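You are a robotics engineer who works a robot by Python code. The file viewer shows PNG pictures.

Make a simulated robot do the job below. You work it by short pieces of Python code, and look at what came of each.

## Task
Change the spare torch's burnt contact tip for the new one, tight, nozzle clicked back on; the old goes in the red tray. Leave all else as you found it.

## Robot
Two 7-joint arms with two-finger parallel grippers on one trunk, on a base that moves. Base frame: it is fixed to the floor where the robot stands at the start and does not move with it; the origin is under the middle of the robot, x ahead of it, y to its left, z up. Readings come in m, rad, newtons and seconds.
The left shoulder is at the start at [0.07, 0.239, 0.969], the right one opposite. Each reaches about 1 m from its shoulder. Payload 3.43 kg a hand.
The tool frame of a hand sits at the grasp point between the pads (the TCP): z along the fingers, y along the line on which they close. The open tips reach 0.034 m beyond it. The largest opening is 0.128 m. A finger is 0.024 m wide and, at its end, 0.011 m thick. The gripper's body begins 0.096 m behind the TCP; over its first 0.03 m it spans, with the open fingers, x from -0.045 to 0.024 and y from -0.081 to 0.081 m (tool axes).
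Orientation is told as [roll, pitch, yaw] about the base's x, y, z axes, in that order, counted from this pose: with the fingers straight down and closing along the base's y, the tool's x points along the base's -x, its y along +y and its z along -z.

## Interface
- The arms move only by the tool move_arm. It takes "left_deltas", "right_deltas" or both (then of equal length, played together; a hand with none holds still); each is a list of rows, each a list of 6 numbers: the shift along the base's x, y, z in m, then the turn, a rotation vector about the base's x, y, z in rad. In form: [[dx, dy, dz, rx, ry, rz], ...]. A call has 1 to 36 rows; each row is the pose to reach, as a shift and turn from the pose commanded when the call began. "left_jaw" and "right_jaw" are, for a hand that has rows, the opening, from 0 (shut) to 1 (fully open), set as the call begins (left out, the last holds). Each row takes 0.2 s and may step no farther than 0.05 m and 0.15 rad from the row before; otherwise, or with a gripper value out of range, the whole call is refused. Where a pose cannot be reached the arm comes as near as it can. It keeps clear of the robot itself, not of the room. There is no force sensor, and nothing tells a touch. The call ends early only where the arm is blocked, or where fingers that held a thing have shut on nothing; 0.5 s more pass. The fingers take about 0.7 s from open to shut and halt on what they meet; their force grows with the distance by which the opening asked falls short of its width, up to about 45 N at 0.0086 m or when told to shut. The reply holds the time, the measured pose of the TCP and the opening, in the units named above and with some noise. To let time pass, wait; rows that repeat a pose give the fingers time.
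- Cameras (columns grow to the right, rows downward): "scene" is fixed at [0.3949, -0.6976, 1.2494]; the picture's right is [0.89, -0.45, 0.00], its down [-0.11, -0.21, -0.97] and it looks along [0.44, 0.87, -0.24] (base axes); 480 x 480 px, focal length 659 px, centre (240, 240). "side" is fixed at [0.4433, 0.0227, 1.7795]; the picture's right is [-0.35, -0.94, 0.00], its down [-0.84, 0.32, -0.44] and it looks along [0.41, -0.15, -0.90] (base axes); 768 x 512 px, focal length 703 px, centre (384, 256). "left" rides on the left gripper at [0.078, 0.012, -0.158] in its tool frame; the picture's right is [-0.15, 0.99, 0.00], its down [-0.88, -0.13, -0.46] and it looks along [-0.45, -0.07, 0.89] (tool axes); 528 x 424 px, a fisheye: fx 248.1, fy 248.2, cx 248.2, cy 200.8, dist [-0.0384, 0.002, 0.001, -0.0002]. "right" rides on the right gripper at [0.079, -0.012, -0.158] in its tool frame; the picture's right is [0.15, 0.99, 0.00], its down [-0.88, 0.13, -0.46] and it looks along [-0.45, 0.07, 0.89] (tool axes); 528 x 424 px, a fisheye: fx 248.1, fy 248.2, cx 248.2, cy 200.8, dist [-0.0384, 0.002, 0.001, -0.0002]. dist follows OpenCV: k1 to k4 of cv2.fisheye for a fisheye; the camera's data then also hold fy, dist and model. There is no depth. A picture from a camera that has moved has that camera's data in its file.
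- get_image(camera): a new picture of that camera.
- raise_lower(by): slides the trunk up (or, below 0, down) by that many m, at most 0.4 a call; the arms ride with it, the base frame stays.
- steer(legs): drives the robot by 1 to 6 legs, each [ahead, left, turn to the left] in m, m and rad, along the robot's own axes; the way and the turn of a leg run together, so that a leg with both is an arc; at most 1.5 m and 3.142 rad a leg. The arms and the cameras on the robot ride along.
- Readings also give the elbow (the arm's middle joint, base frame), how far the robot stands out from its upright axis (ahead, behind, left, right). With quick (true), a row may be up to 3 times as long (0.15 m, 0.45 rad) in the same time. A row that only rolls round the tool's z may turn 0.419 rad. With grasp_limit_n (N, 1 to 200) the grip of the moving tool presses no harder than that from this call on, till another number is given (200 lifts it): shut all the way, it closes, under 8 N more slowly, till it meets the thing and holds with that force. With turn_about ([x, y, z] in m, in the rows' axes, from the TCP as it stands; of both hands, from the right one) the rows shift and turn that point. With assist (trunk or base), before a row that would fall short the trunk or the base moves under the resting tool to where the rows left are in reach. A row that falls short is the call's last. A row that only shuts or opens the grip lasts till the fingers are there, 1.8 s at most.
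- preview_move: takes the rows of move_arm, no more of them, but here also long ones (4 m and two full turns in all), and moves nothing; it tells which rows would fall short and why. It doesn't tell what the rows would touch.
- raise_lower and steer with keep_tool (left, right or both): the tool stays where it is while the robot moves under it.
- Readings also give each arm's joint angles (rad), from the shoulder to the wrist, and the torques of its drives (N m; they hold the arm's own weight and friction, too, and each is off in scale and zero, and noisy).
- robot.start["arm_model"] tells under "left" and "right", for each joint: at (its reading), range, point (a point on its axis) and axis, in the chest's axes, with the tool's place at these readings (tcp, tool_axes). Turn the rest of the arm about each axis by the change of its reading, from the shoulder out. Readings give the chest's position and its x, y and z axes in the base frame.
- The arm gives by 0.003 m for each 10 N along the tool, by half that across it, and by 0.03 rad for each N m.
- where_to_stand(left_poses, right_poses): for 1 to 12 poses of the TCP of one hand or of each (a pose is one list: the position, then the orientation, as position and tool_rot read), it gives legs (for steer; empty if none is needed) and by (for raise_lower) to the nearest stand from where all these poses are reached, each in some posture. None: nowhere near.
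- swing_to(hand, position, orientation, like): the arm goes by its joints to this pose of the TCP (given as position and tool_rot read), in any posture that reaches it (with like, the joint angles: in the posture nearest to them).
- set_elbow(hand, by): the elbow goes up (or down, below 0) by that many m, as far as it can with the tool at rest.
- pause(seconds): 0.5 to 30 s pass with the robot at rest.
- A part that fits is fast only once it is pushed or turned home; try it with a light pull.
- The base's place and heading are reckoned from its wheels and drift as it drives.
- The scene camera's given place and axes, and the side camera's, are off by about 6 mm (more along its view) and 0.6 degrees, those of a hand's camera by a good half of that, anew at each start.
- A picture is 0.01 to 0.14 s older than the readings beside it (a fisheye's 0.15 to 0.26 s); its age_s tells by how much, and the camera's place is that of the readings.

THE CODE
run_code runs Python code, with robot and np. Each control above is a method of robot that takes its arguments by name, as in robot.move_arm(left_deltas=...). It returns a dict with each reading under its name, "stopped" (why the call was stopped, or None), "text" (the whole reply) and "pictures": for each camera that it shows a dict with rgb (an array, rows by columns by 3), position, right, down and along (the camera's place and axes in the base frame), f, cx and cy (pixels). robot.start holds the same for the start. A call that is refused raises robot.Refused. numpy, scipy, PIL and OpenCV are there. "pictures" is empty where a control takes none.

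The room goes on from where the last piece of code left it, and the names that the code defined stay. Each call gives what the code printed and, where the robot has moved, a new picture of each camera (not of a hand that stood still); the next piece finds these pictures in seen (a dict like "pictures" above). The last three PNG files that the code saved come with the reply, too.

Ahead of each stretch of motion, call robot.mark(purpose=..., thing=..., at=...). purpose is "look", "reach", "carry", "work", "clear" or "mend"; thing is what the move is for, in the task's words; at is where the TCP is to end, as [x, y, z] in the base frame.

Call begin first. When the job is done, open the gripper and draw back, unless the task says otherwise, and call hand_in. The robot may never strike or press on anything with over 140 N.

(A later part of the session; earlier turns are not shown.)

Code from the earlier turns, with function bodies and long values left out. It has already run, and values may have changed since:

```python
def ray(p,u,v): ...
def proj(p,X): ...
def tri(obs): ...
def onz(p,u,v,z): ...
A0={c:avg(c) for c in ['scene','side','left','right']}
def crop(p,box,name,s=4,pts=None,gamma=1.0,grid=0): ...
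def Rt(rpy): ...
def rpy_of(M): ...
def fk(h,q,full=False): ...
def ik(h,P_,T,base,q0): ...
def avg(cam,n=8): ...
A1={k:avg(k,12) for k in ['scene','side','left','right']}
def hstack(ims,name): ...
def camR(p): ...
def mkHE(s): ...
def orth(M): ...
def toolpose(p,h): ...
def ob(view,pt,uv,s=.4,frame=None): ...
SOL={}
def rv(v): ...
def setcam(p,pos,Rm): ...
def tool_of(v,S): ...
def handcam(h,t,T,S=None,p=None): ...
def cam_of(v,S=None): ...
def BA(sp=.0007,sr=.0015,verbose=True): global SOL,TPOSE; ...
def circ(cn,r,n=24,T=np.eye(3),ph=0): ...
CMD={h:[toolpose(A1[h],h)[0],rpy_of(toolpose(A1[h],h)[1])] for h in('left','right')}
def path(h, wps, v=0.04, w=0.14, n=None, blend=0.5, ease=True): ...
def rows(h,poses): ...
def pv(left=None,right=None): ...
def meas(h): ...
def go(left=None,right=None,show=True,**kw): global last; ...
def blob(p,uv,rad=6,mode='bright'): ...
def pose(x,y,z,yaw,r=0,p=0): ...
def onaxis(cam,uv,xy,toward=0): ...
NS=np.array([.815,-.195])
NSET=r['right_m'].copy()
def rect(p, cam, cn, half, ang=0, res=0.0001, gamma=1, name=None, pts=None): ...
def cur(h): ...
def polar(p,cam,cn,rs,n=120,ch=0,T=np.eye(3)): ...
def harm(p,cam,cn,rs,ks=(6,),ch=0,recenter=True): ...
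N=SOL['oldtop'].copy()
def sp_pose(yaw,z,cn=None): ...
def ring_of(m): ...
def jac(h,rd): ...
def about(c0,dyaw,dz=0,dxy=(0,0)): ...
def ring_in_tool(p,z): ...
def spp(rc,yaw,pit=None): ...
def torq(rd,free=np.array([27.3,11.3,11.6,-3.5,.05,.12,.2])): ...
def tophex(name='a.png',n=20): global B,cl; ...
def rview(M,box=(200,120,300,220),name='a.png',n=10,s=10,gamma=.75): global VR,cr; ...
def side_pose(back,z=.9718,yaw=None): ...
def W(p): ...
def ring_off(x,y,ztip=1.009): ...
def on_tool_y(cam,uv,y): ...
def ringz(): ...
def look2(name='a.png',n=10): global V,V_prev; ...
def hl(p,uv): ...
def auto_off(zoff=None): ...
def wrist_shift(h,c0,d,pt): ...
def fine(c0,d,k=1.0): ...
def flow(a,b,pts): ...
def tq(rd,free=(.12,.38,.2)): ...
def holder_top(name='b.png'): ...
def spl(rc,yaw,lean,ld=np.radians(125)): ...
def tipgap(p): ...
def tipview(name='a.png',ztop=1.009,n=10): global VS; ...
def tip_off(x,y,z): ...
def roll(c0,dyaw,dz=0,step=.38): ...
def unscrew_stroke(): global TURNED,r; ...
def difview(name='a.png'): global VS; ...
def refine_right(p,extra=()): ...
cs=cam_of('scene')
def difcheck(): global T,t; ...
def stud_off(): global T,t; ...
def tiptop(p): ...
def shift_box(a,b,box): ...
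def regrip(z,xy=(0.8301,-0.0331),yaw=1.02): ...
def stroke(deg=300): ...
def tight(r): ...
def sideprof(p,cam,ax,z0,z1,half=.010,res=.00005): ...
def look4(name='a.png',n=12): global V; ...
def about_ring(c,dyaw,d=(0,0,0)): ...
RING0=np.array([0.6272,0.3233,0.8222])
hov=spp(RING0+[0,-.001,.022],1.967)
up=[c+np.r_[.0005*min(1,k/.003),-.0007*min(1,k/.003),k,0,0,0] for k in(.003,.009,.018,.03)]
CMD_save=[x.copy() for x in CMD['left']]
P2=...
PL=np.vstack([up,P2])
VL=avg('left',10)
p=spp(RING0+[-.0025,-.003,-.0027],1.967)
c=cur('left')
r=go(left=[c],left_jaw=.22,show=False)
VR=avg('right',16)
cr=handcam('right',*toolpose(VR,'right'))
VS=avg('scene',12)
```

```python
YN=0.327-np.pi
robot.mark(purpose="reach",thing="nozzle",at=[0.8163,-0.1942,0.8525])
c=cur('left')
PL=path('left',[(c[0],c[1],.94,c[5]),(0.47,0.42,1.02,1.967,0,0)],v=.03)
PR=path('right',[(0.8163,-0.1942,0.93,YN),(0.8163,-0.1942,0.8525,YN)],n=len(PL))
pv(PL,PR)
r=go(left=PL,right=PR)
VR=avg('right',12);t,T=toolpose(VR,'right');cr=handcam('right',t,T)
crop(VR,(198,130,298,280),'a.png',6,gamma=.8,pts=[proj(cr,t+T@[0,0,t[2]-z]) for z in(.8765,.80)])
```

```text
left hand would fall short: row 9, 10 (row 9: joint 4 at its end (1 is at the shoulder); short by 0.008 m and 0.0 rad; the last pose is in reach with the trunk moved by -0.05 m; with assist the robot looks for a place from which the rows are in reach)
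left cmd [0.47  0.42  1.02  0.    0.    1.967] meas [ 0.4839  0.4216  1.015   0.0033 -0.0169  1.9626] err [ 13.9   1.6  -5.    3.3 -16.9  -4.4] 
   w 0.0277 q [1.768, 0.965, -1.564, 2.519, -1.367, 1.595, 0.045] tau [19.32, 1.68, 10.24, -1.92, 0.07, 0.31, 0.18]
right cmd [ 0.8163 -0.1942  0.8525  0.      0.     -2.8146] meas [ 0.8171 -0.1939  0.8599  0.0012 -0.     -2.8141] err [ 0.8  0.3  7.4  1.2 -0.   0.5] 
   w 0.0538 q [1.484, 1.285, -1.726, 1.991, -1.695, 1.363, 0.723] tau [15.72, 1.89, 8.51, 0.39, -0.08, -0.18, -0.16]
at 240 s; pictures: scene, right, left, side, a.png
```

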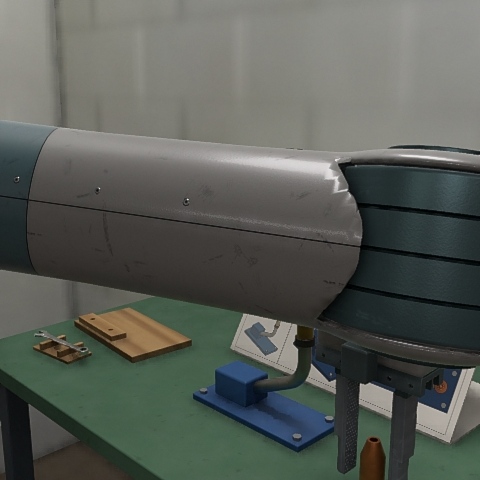

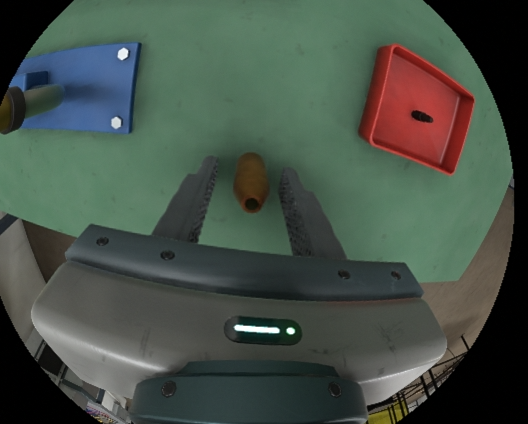

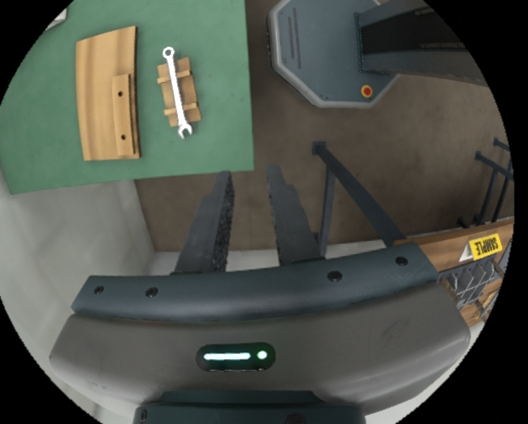

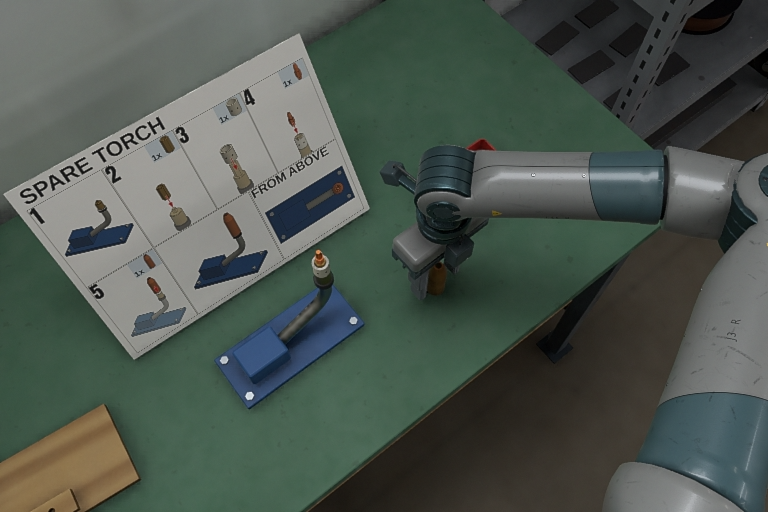

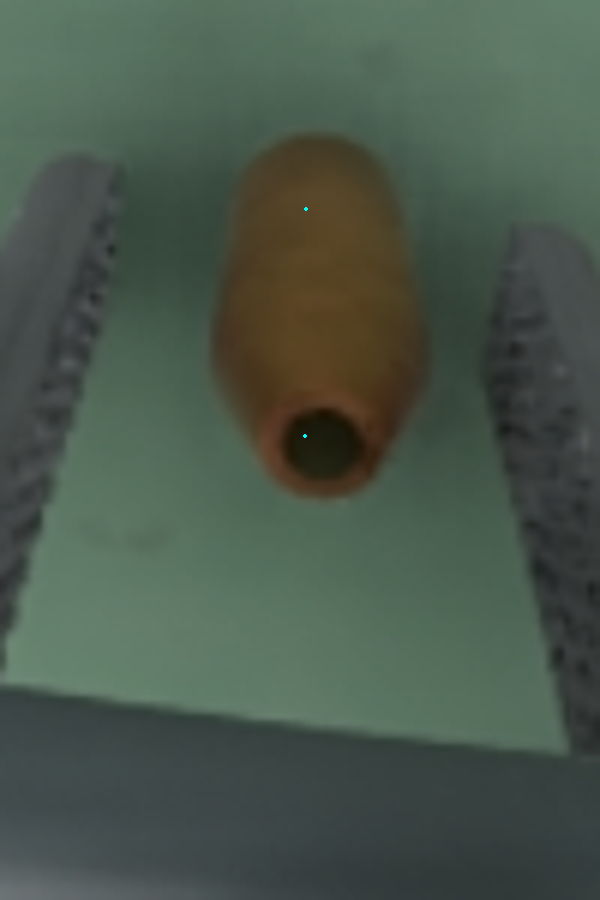

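```python
print(r['text'][:400]);print(PR[-2:])
CMD['right']=[PR[8][:3].copy(),PR[8][3:].copy()]
m=r['left_m'];CMD['left']=[m[:3].copy(),m[3:].copy()]
top=onz(cr,198+323/6,130+444/6,.8765);d=top-(t+T@[0,0,t[2]-.8765]);print(top,d)
c=cur('right');p=c.copy();p[:2]+=d[:2];p[2]=.8515
r=go(right=[(c+p)/2,p],right_jaw=.28)
VR=avg('right',12);t,T=toolpose(VR,'right');cr=handcam('right',t,T)
a=crop(VR,(198,130,298,240),None,6,gamma=.8,pts=[proj(cr,t+T@[0,0,t[2]-z]) for z in(.8765,.80)]);a.save('a.png')
```

```text
time_s: 239.5
left_position: [0.486, 0.4223, 1.0138]
left_tool_rot: [0.003, -0.019, 1.961]
left_gripper_width: 0.0277
left_joint angles: [1.768, 0.965, -1.564, 2.519, -1.367, 1.595, 0.045]
left_joint torques: [19.32, 1.68, 10.24, -1.92, 0.07, 0.31, 0.18]
left_elbow: [0.3386, 0.7242, 1.2464]
left hand out of reach, approached as far as the arm can: row 9 (row 9: joint 4 at its end (1 is at the shou
[[ 0.8163 -0.1942  0.8593  0.      0.     -2.8146]
 [ 0.8163 -0.1942  0.8525  0.      0.     -2.8146]]
[ 0.8171 -0.1961  0.8765] [ 0.     -0.0022  0.    ]
right cmd [ 0.8163 -0.1964  0.8515  0.      0.     -2.8146] meas [ 0.817  -0.1957  0.8523 -0.0012 -0.0016 -2.8147] err [ 0.7  0.7  0.8 -1.2 -1.6 -0.1] 
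   w 0.0356 q [1.468, 1.286, -1.731, 1.988, -1.705, 1.347, 0.721] tau [15.79, 2.46, 8.28, -0.05, -0.04, -0.17, -0.28]
at 240 s; pictures: scene, right, side, a.png
```

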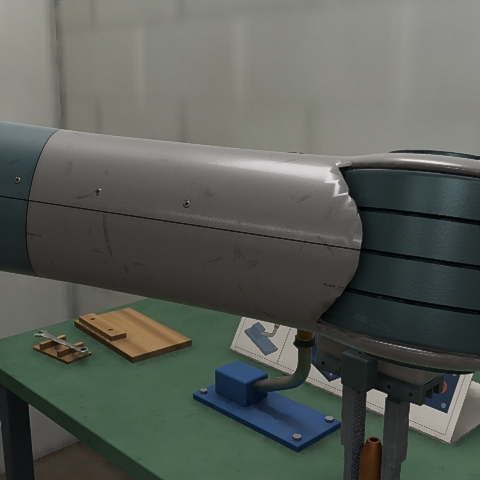

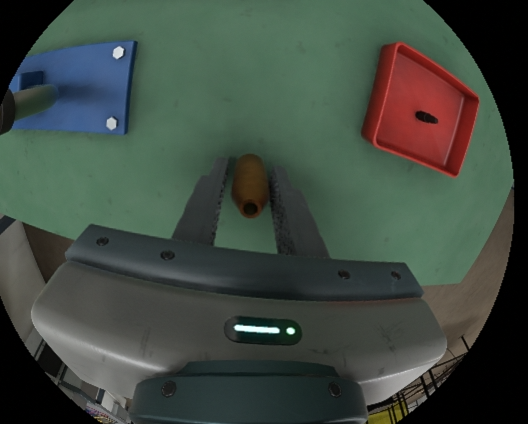

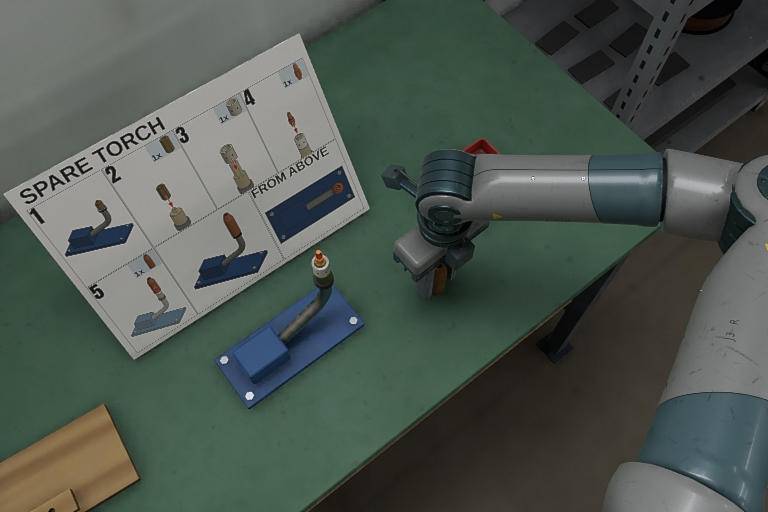

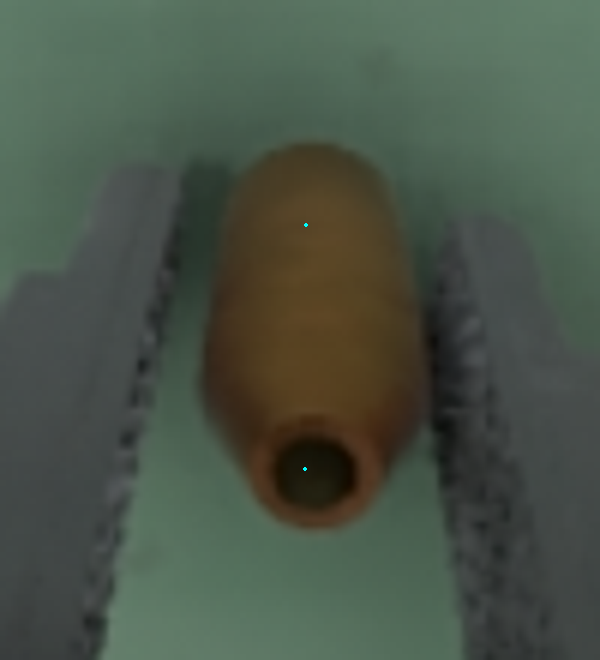

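```python
c=cur('right')
r=go(right=[c],right_jaw=0)
NG=r['right_m']
if .025<r['right_gripper_width']<.030:
    robot.mark(purpose="carry",thing="nozzle",at=[0.8303,-0.0333,1.0])
    PR=path('right',[(c[0],c[1]+.01,1.10,YN),(0.8300,-0.0333,1.105,YN),(0.8300,-0.0333,1.068,YN)],v=.038,blend=.55)
    print(PR[:,:3].round(3))
    r=go(right=PR)
def nview(name='a.png',n=12):
    global VR,VS,VD,cr
    VR=avg('right',n);VS=avg('scene',n);VD=avg('side',n);t,T=toolpose(VR,'right');cr=handcam('right',t,T)
    hstack([crop(VR,(218,115,278,225),None,7,gamma=.8,pts=[proj(cr,t+T@[0,0,z]) for z in(-.0242,.0523,t[2]-.9826,t[2]-.9344)]),crop(VS,(276,245,336,355),None,7,gamma=.7),crop(VD,(296,215,346,300),None,9,gamma=.7)],name)
nview()
```

```text
right cmd [ 0.8163 -0.1964  0.8515  0.      0.     -2.8146] meas [ 0.8168 -0.1961  0.8521 -0.0016 -0.0027 -2.8147] err [ 0.5  0.3  0.6 -1.6 -2.7 -0.1] 
   w 0.0276 q [1.468, 1.286, -1.731, 1.986, -1.703, 1.347, 0.717] tau [16.19, 1.27, 8.64, -0.34, 0.01, -0.2, -0.13]
[[ 0.816 -0.196  0.87 ]
 [ 0.816 -0.194  0.908]
 [ 0.816 -0.193  0.945]
 [ 0.816 -0.191  0.983]
 [ 0.816 -0.189  1.02 ]
 [ 0.817 -0.181  1.057]
 [ 0.819 -0.158  1.086]
 [ 0.822 -0.124  1.1  ]
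 [ 0.825 -0.087  1.103]
 [ 0.829 -0.049  1.104]
 [ 0.83  -0.033  1.083]
 [ 0.83  -0.033  1.068]]
right cmd [ 0.83   -0.0333  1.068   0.      0.     -2.8146] meas [ 0.83   -0.0342  1.0678 -0.0013 -0.0019 -2.816 ] err [ 0.  -0.9 -0.2 -1.3 -1.9 -1.4] 
   w 0.0276 q [1.801, 0.932, -1.557, 1.915, -1.372, 1.712, 0.998] tau [22.69, -2.77, 9.25, -2.32, -0.08, -0.17, -0.17]
at 244 s; pictures: scene, right, side, a.png
```

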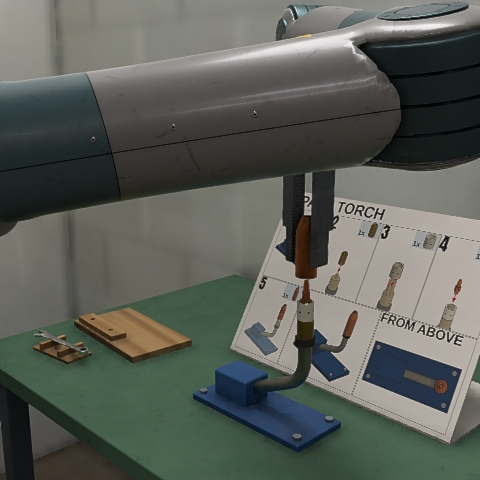

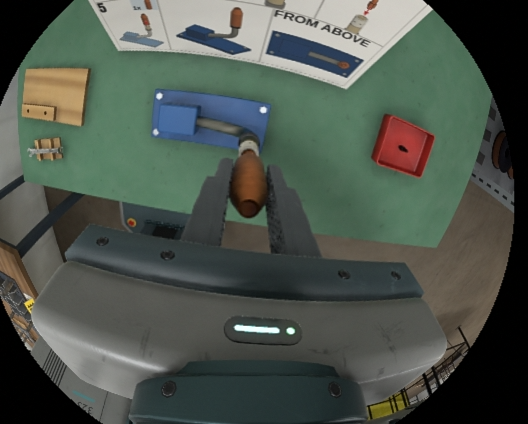

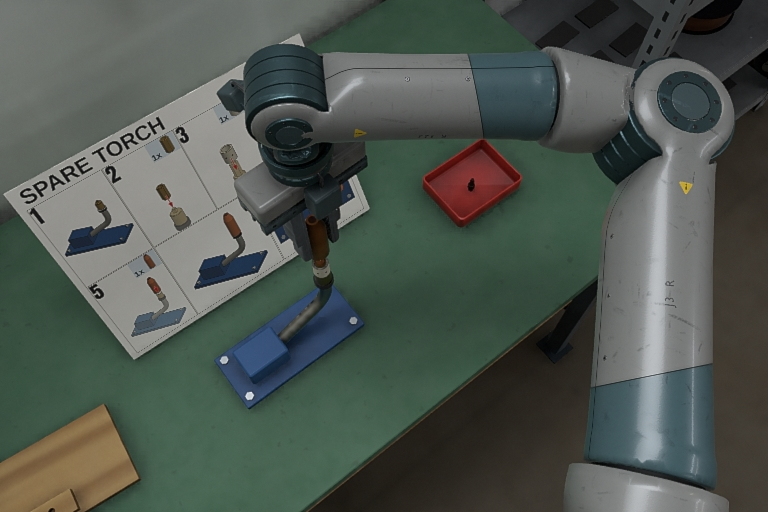

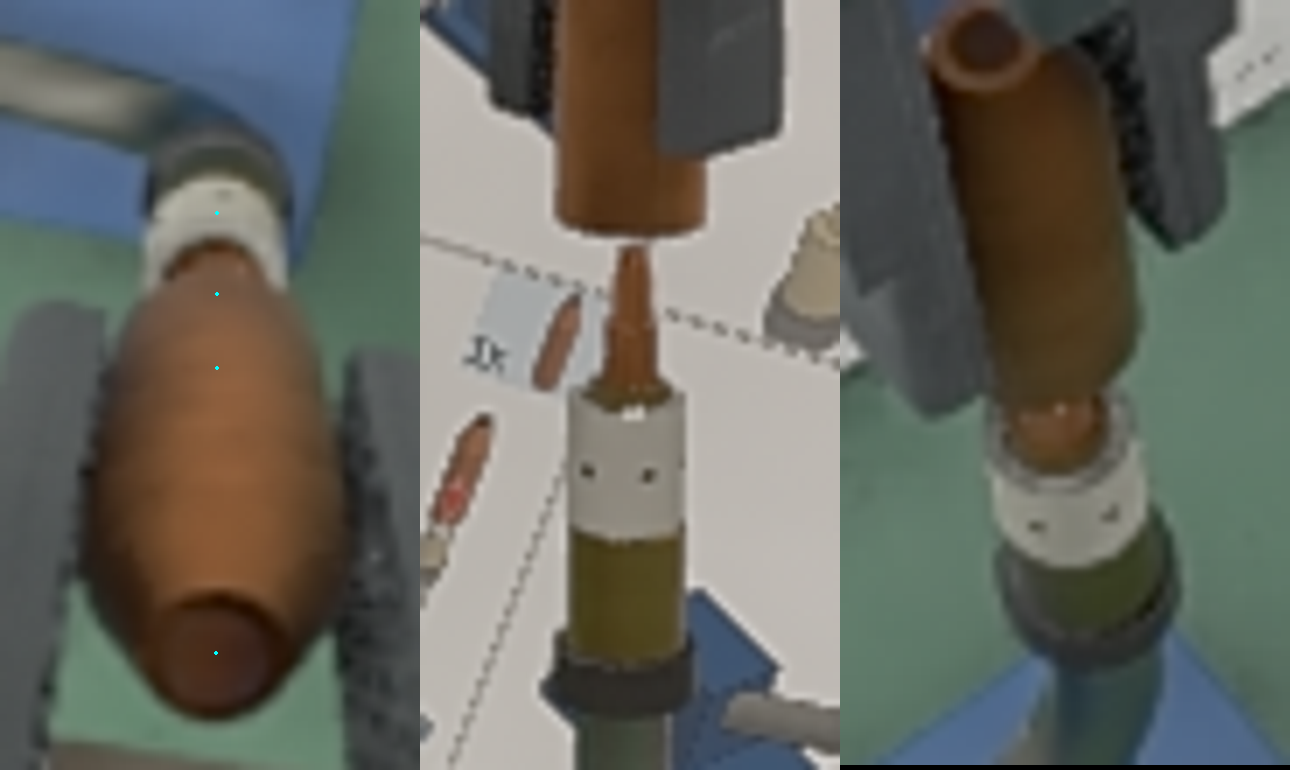

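```python
c=cur('right')
r=go(right=path('right',[(c[0]+.0005,c[1]+.0002,1.0385,YN)],v=.012))
nview()
def edges(p,rows,x0,x1,ch=2,w=3):
    out=[]
    for y in rows:
        g=p['rgb'][y,:,ch].astype(float);e=[]
        for x in(x0,x1):
            s=g[x-w:x+w];a,b=s[0],s[-1];e.append(x-w+np.clip((s-b)/(a-b),0,1).sum())
        out.append(e)
    return np.mean(out,0)
e=edges(VS,range(294,299),295,317);print(e,e.mean(),proj(cs,[N[0],N[1],.99]))
```

```text
right cmd [ 0.8305 -0.0331  1.0385  0.      0.     -2.8146] meas [ 0.8311 -0.0317  1.0391 -0.0001 -0.0032 -2.8154] err [ 0.6  1.4  0.6 -0.1 -3.2 -0.8] 
   w 0.0276 q [1.777, 0.937, -1.599, 1.929, -1.407, 1.658, 0.998] tau [23.79, -2.78, 8.97, -2.35, 0.09, -0.14, -0.23]
[294.2872 316.406 ] 305.3466078997479 [306.2139 295.0254]
at 245 s; pictures: scene, right, side, a.png
```

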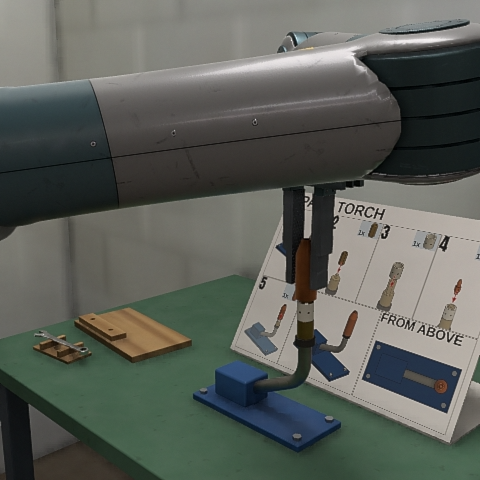

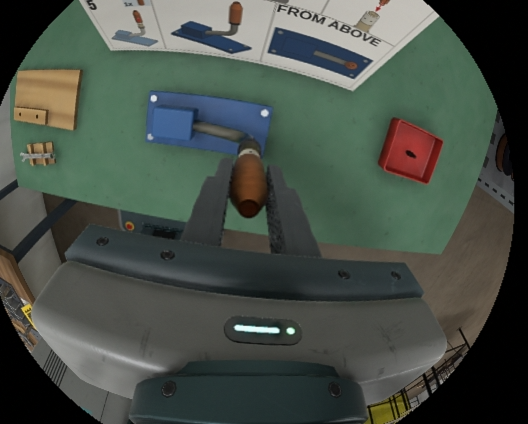

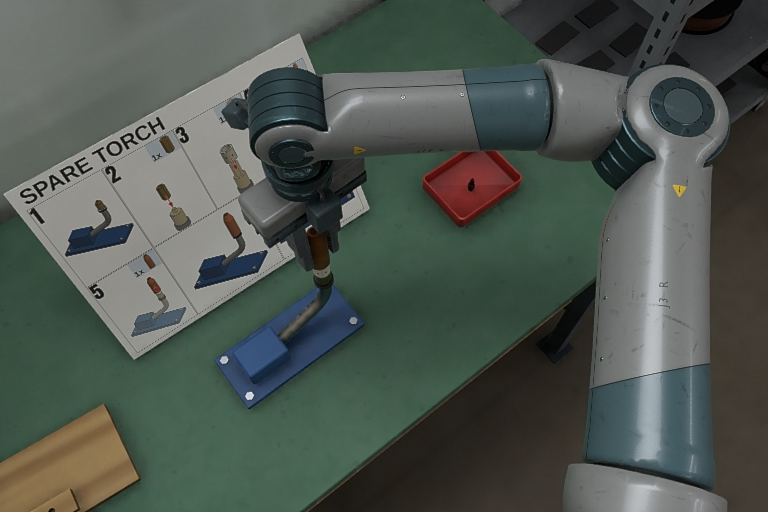

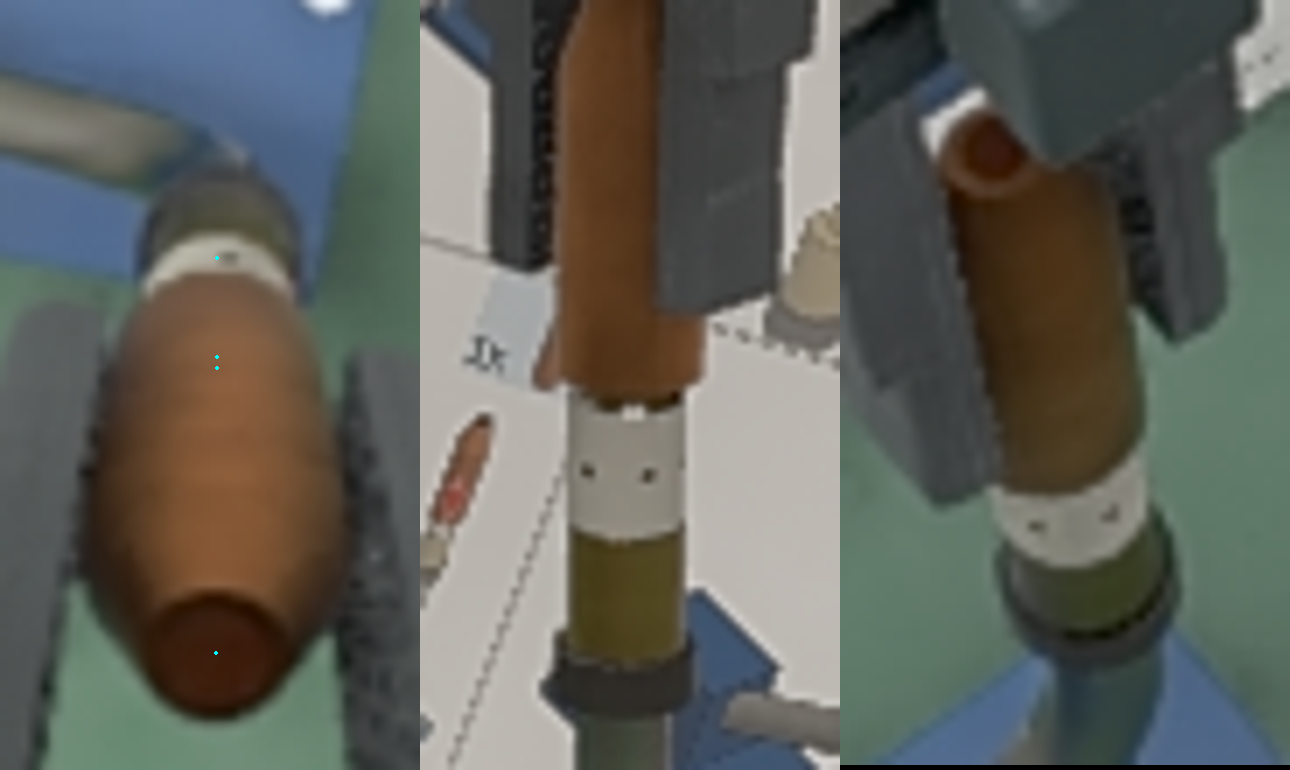

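```python
robot.mark(purpose="work",thing="nozzle",at=[0.8303,-0.0333,0.9866])
def fz(r,base=(23.4,9.0)):
    t=r['right_joint torques'];return (base[0]-t[0])/.47
for z in(1.029,1.003,0.995):
    c=cur('right')
    r=go(right=path('right',[(0.8303,-0.0334,z,YN)],v=.008))
    print('press N',round(fz(r),1))
    if r['stopped'] or fz(r)>10 or r['right_m'][2]-z>.004:break
nview()
```

```text
right cmd [ 0.8303 -0.0334  1.029   0.      0.     -2.8146] meas [ 0.83   -0.0336  1.0308  0.0008 -0.0027 -2.8131] err [-0.3 -0.2  1.8  0.8 -2.7  1.5] 
   w 0.0276 q [1.765, 0.941, -1.604, 1.937, -1.419, 1.646, 1.002] tau [22.82, -2.25, 9.09, -2.1, -0.05, -0.2, -0.18]
press N 1.2
right cmd [ 0.8303 -0.0334  1.003   0.      0.     -2.8146] meas [ 0.8319 -0.0323  1.0043 -0.0016 -0.0009 -2.8148] err [ 1.6  1.1  1.3 -1.6 -0.9 -0.2] 
   w 0.0276 q [1.719, 0.948, -1.616, 1.95, -1.463, 1.607, 1.002] tau [21.71, -1.15, 8.56, -1.51, -0.04, -0.09, -0.15]
press N 3.6
right cmd [ 0.8303 -0.0334  0.995   0.      0.     -2.8146] meas [ 0.8314 -0.033   0.9969 -0.0012  0.0001 -2.8142] err [ 1.1  0.4  1.9 -1.2  0.1  0.4] 
   w 0.0276 q [1.709, 0.948, -1.62, 1.951, -1.475, 1.599, 1.004] tau [20.68, -1.28, 7.59, -1.12, -0.03, -0.13, -0.18]
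press N 5.8
at 249 s; pictures: scene, right, side, a.png
```

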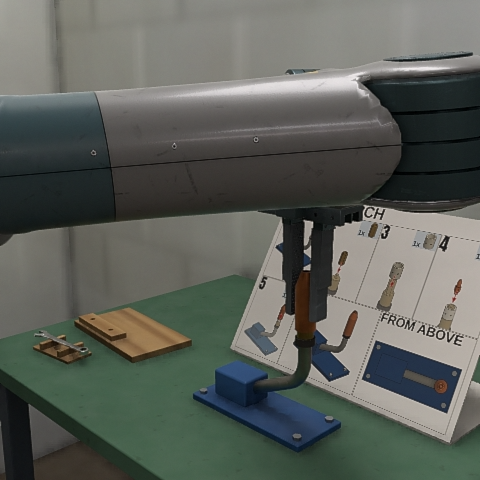

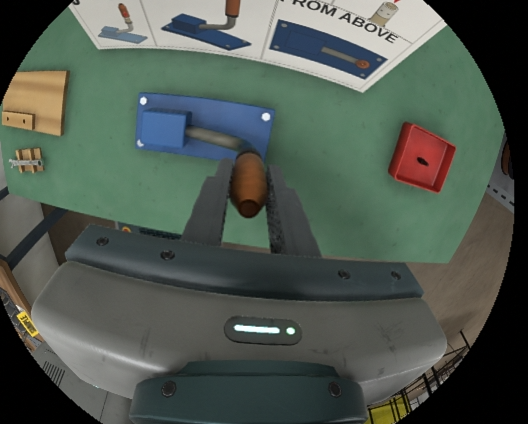

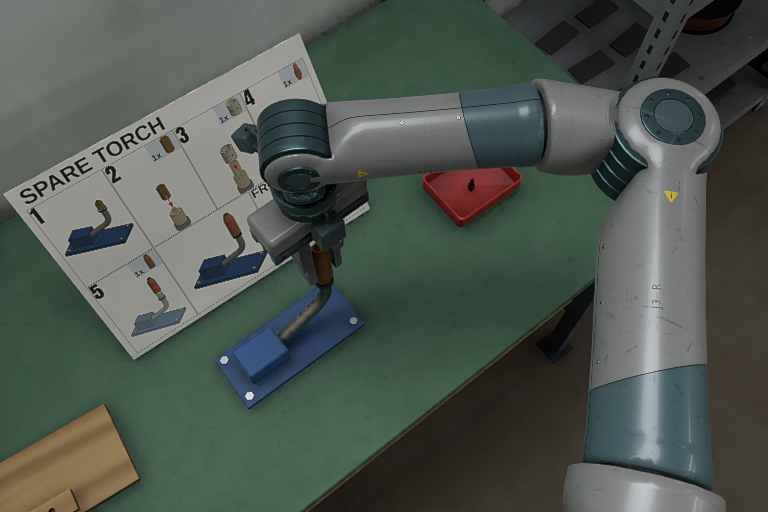

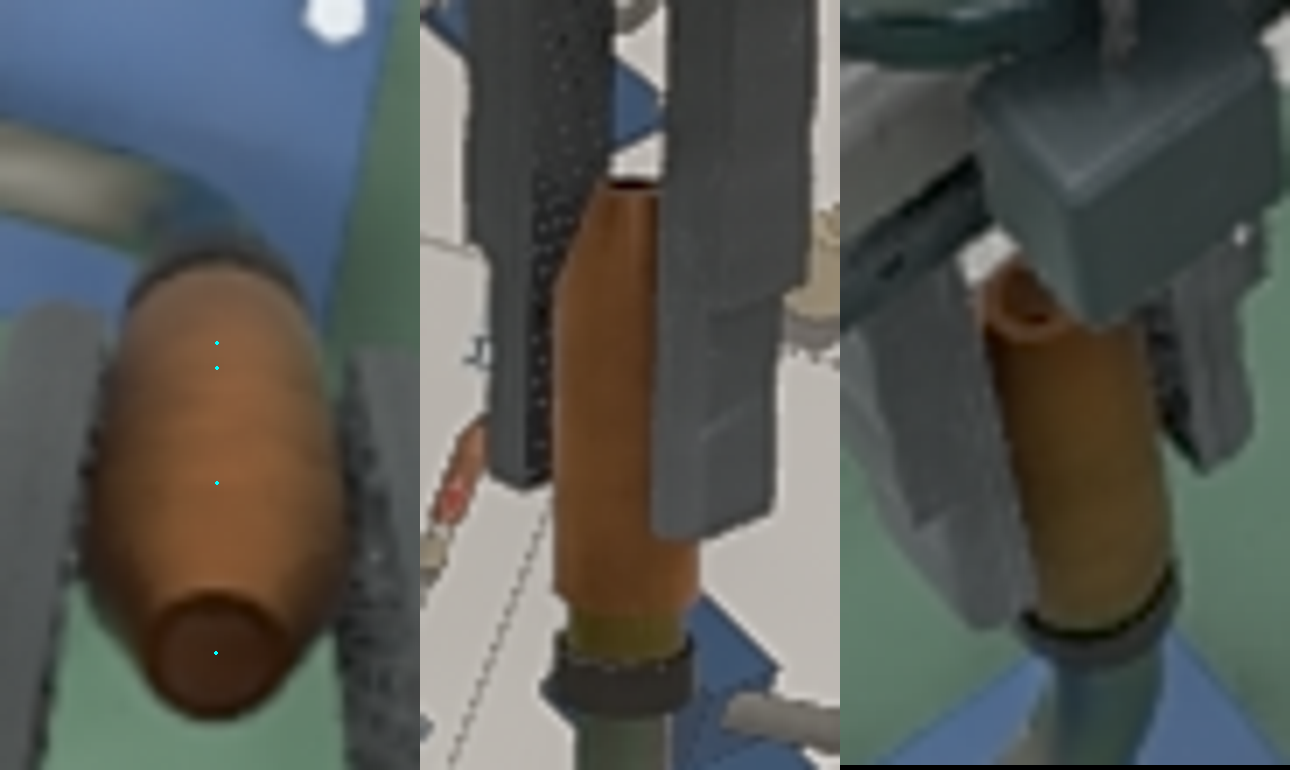

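```python
r=go(right=path('right',[(0.8303,-0.0334,0.982,YN)],v=.005));print('press N',round(fz(r),1))
def cmpn(name='a.png'):
    global VS
    VS=avg('scene',14)
    hstack([crop(A1['scene'],(286,265,326,355),None,10,gamma=.6),crop(VS,(286,265,326,355),None,10,gamma=.6)],name)
cmpn()
```

```text
right cmd [ 0.8303 -0.0334  0.982   0.      0.     -2.8146] meas [ 0.8318 -0.0323  0.9875  0.0011  0.0013 -2.8171] err [ 1.5  1.1  5.5  1.1  1.3 -2.5] 
   w 0.0276 q [1.689, 0.948, -1.625, 1.953, -1.492, 1.585, 1.005] tau [16.29, -1.28, 5.2, -0.65, 0.2, -0.39, -0.19]
press N 15.1
at 250 s; pictures: scene, right, side, a.png
```

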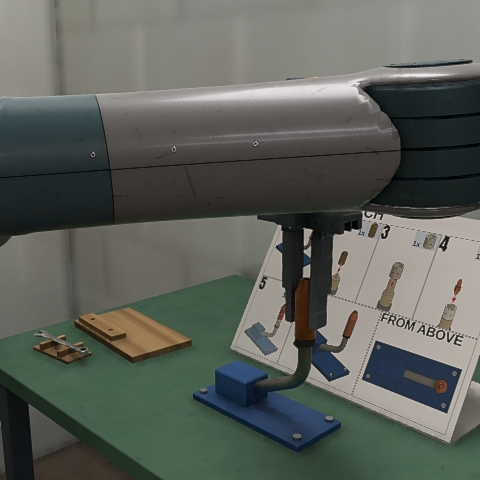

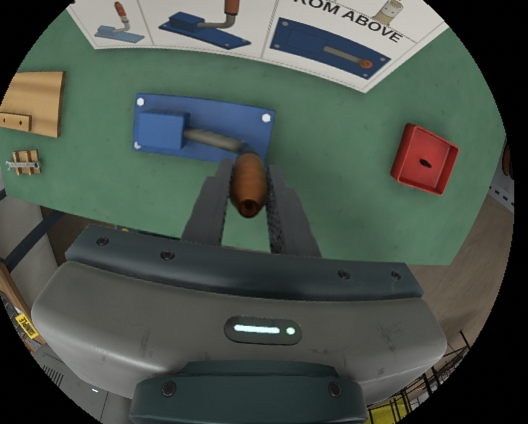

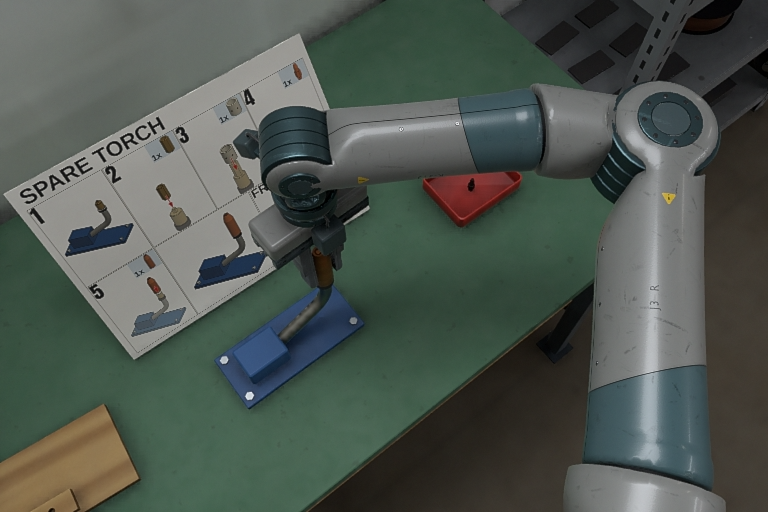

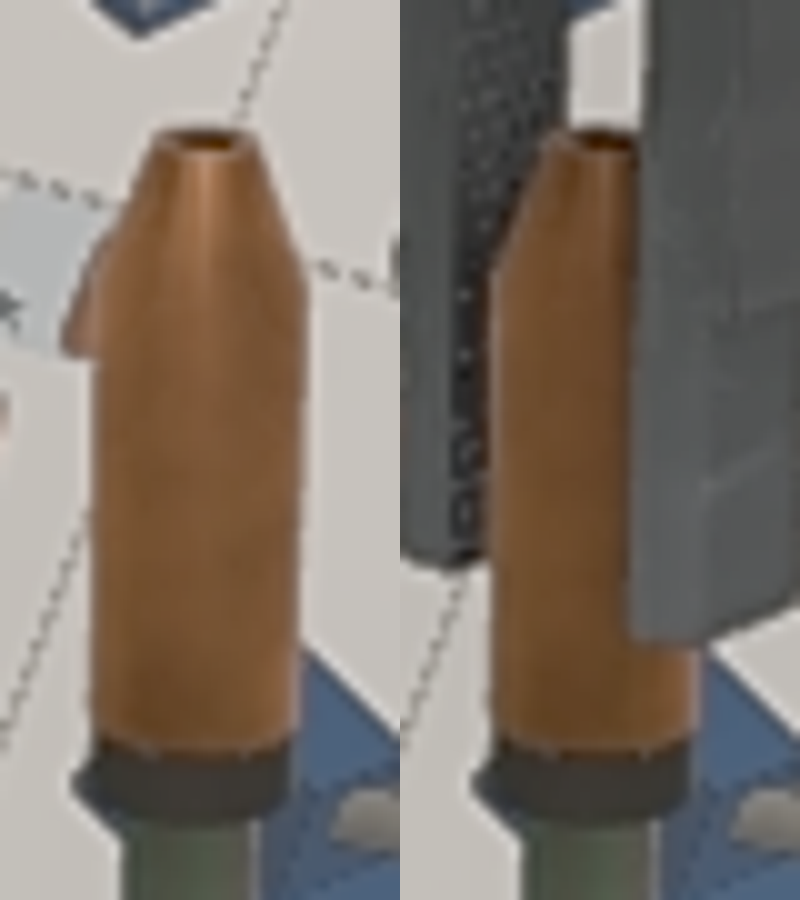

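```python
VSp=VS
r=go(right=path('right',[(0.8306,-0.0331,0.9897,YN)],v=.004));print('press N',round(fz(r,(22.3,0)),1))
cmpn()
print(shift_box(A1['scene'],VS,(296,330,308,344)),shift_box(A1['scene'],VSp,(296,330,308,344)))
```

```text
right cmd [ 0.8306 -0.0331  0.9897  0.      0.     -2.8146] meas [ 0.8319 -0.0323  0.9875  0.0004 -0.0004 -2.8169] err [ 1.3  0.8 -2.2  0.4 -0.4 -2.3] 
   w 0.0276 q [1.691, 0.949, -1.623, 1.957, -1.491, 1.587, 1.007] tau [24.61, -0.91, 10.0, -1.43, 0.3, 0.2, -0.21]
press N -4.9
[0.34 0.21] [-0.03  0.05]
at 251 s; pictures: scene, side, a.png
```

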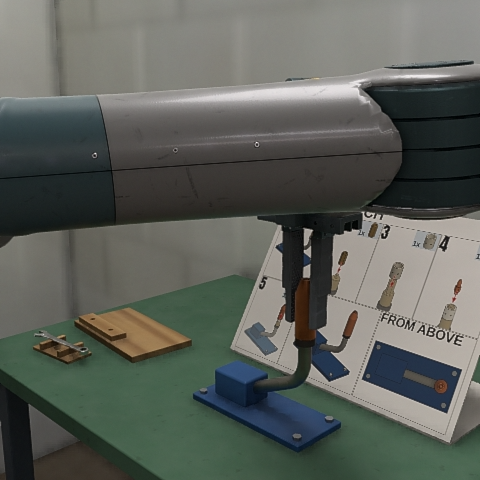

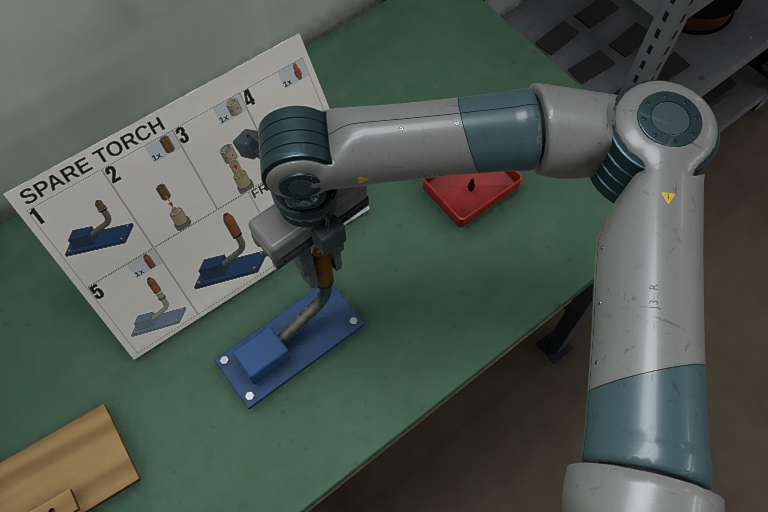

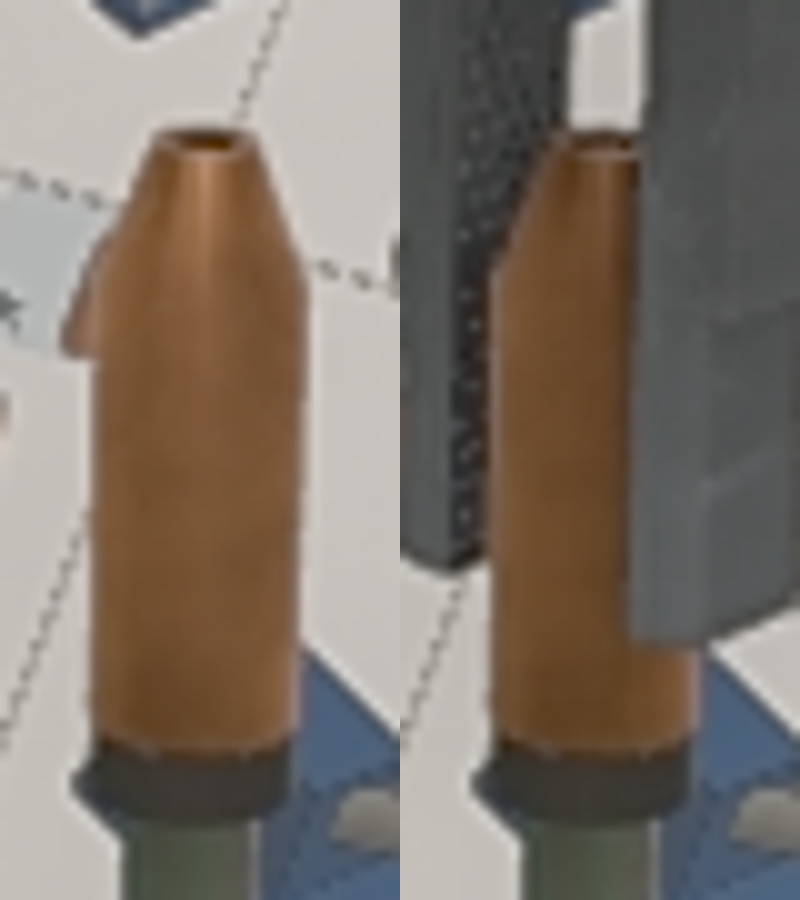

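```python
VSq=VS
r=go(right=[np.r_[0.8306,-0.0331,0.9910,0,0,YN]]);print('press N',round(fz(r,(22.3,0)),1))
cmpn()
print(shift_box(VSp,VS,(280,270,332,345)),shift_box(VSq,VS,(280,270,332,345)))
```

```text
right cmd [ 0.8306 -0.0331  0.991   0.      0.     -2.8146] meas [ 0.8321 -0.0334  0.9874 -0.0005 -0.0014 -2.8144] err [ 1.5 -0.3 -3.6 -0.5 -1.4  0.1] 
   w 0.0276 q [1.691, 0.949, -1.621, 1.957, -1.491, 1.588, 1.007] tau [25.38, -0.6, 10.84, -1.35, 0.3, 0.25, -0.21]
press N -6.6
[0.08 0.09] [0.06 0.  ]
at 251 s; pictures: scene, side, a.png
```

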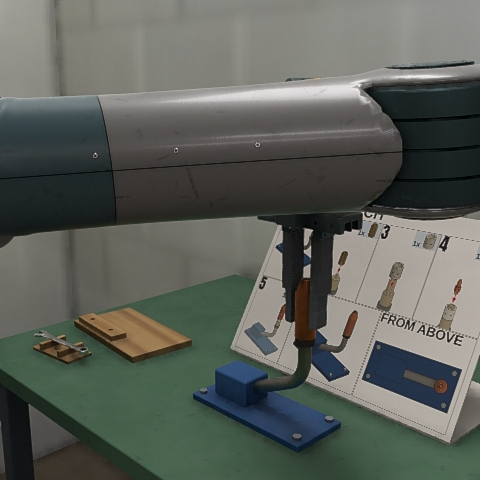

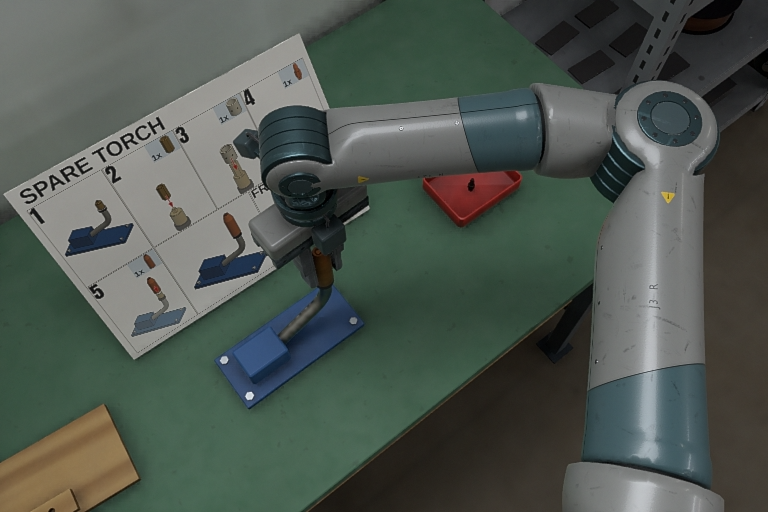

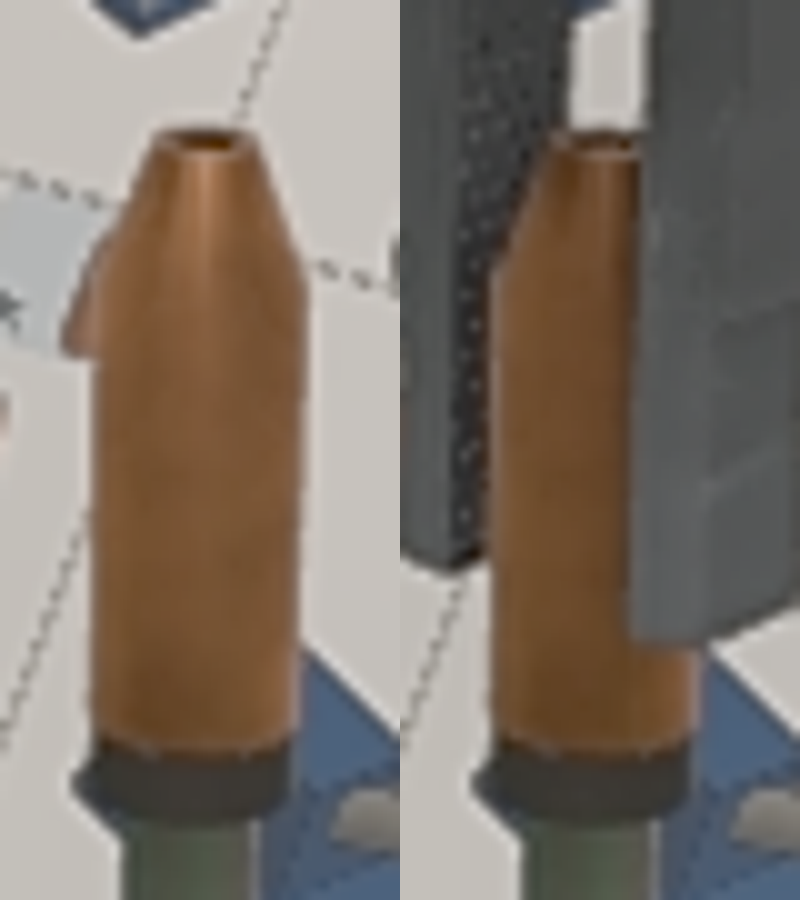

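```python
robot.mark(purpose="clear",thing="nozzle",at=[0.72,-0.20,1.14])
r=go(right=[np.r_[0.8306,-0.0331,0.988,0,0,YN]]*2,right_jaw=.5,show=False);print(r['right_gripper_width'])
PR=path('right',[(0.8306,-0.0331,1.11,YN),(0.72,-0.20,1.14,YN)],v=.035,blend=.4)
tx=robot.preview_move(right_deltas=rows('right',PR))['text'];print(tx)
if 'every row' in tx:
    r=go(right=PR)
    cmpn()
    VD=avg('side',10)
    hstack([crop(A0['side'],(0,0,768,512),None,1),crop(VD,(0,0,768,512),None,1)],'b.png')
    hstack([crop(A0['scene'],(0,160,480,480),None,1.6),crop(VS,(0,160,480,480),None,1.6)],'c.png')
```

```text
0.0636
every row is in reach
right cmd [ 0.72   -0.2     1.14    0.      0.     -2.8146] meas [ 0.7214 -0.1988  1.1397 -0.0032 -0.0019 -2.8156] err [ 1.4  1.2 -0.3 -3.2 -1.9 -1. ] 
   w 0.0636 q [1.963, 1.349, -1.421, 2.183, -1.173, 1.944, 0.918] tau [13.07, -7.74, 7.02, -3.96, 0.11, 0.0, -0.17]
at 255 s; pictures: scene, right, side, a.png, b.png, c.png
```

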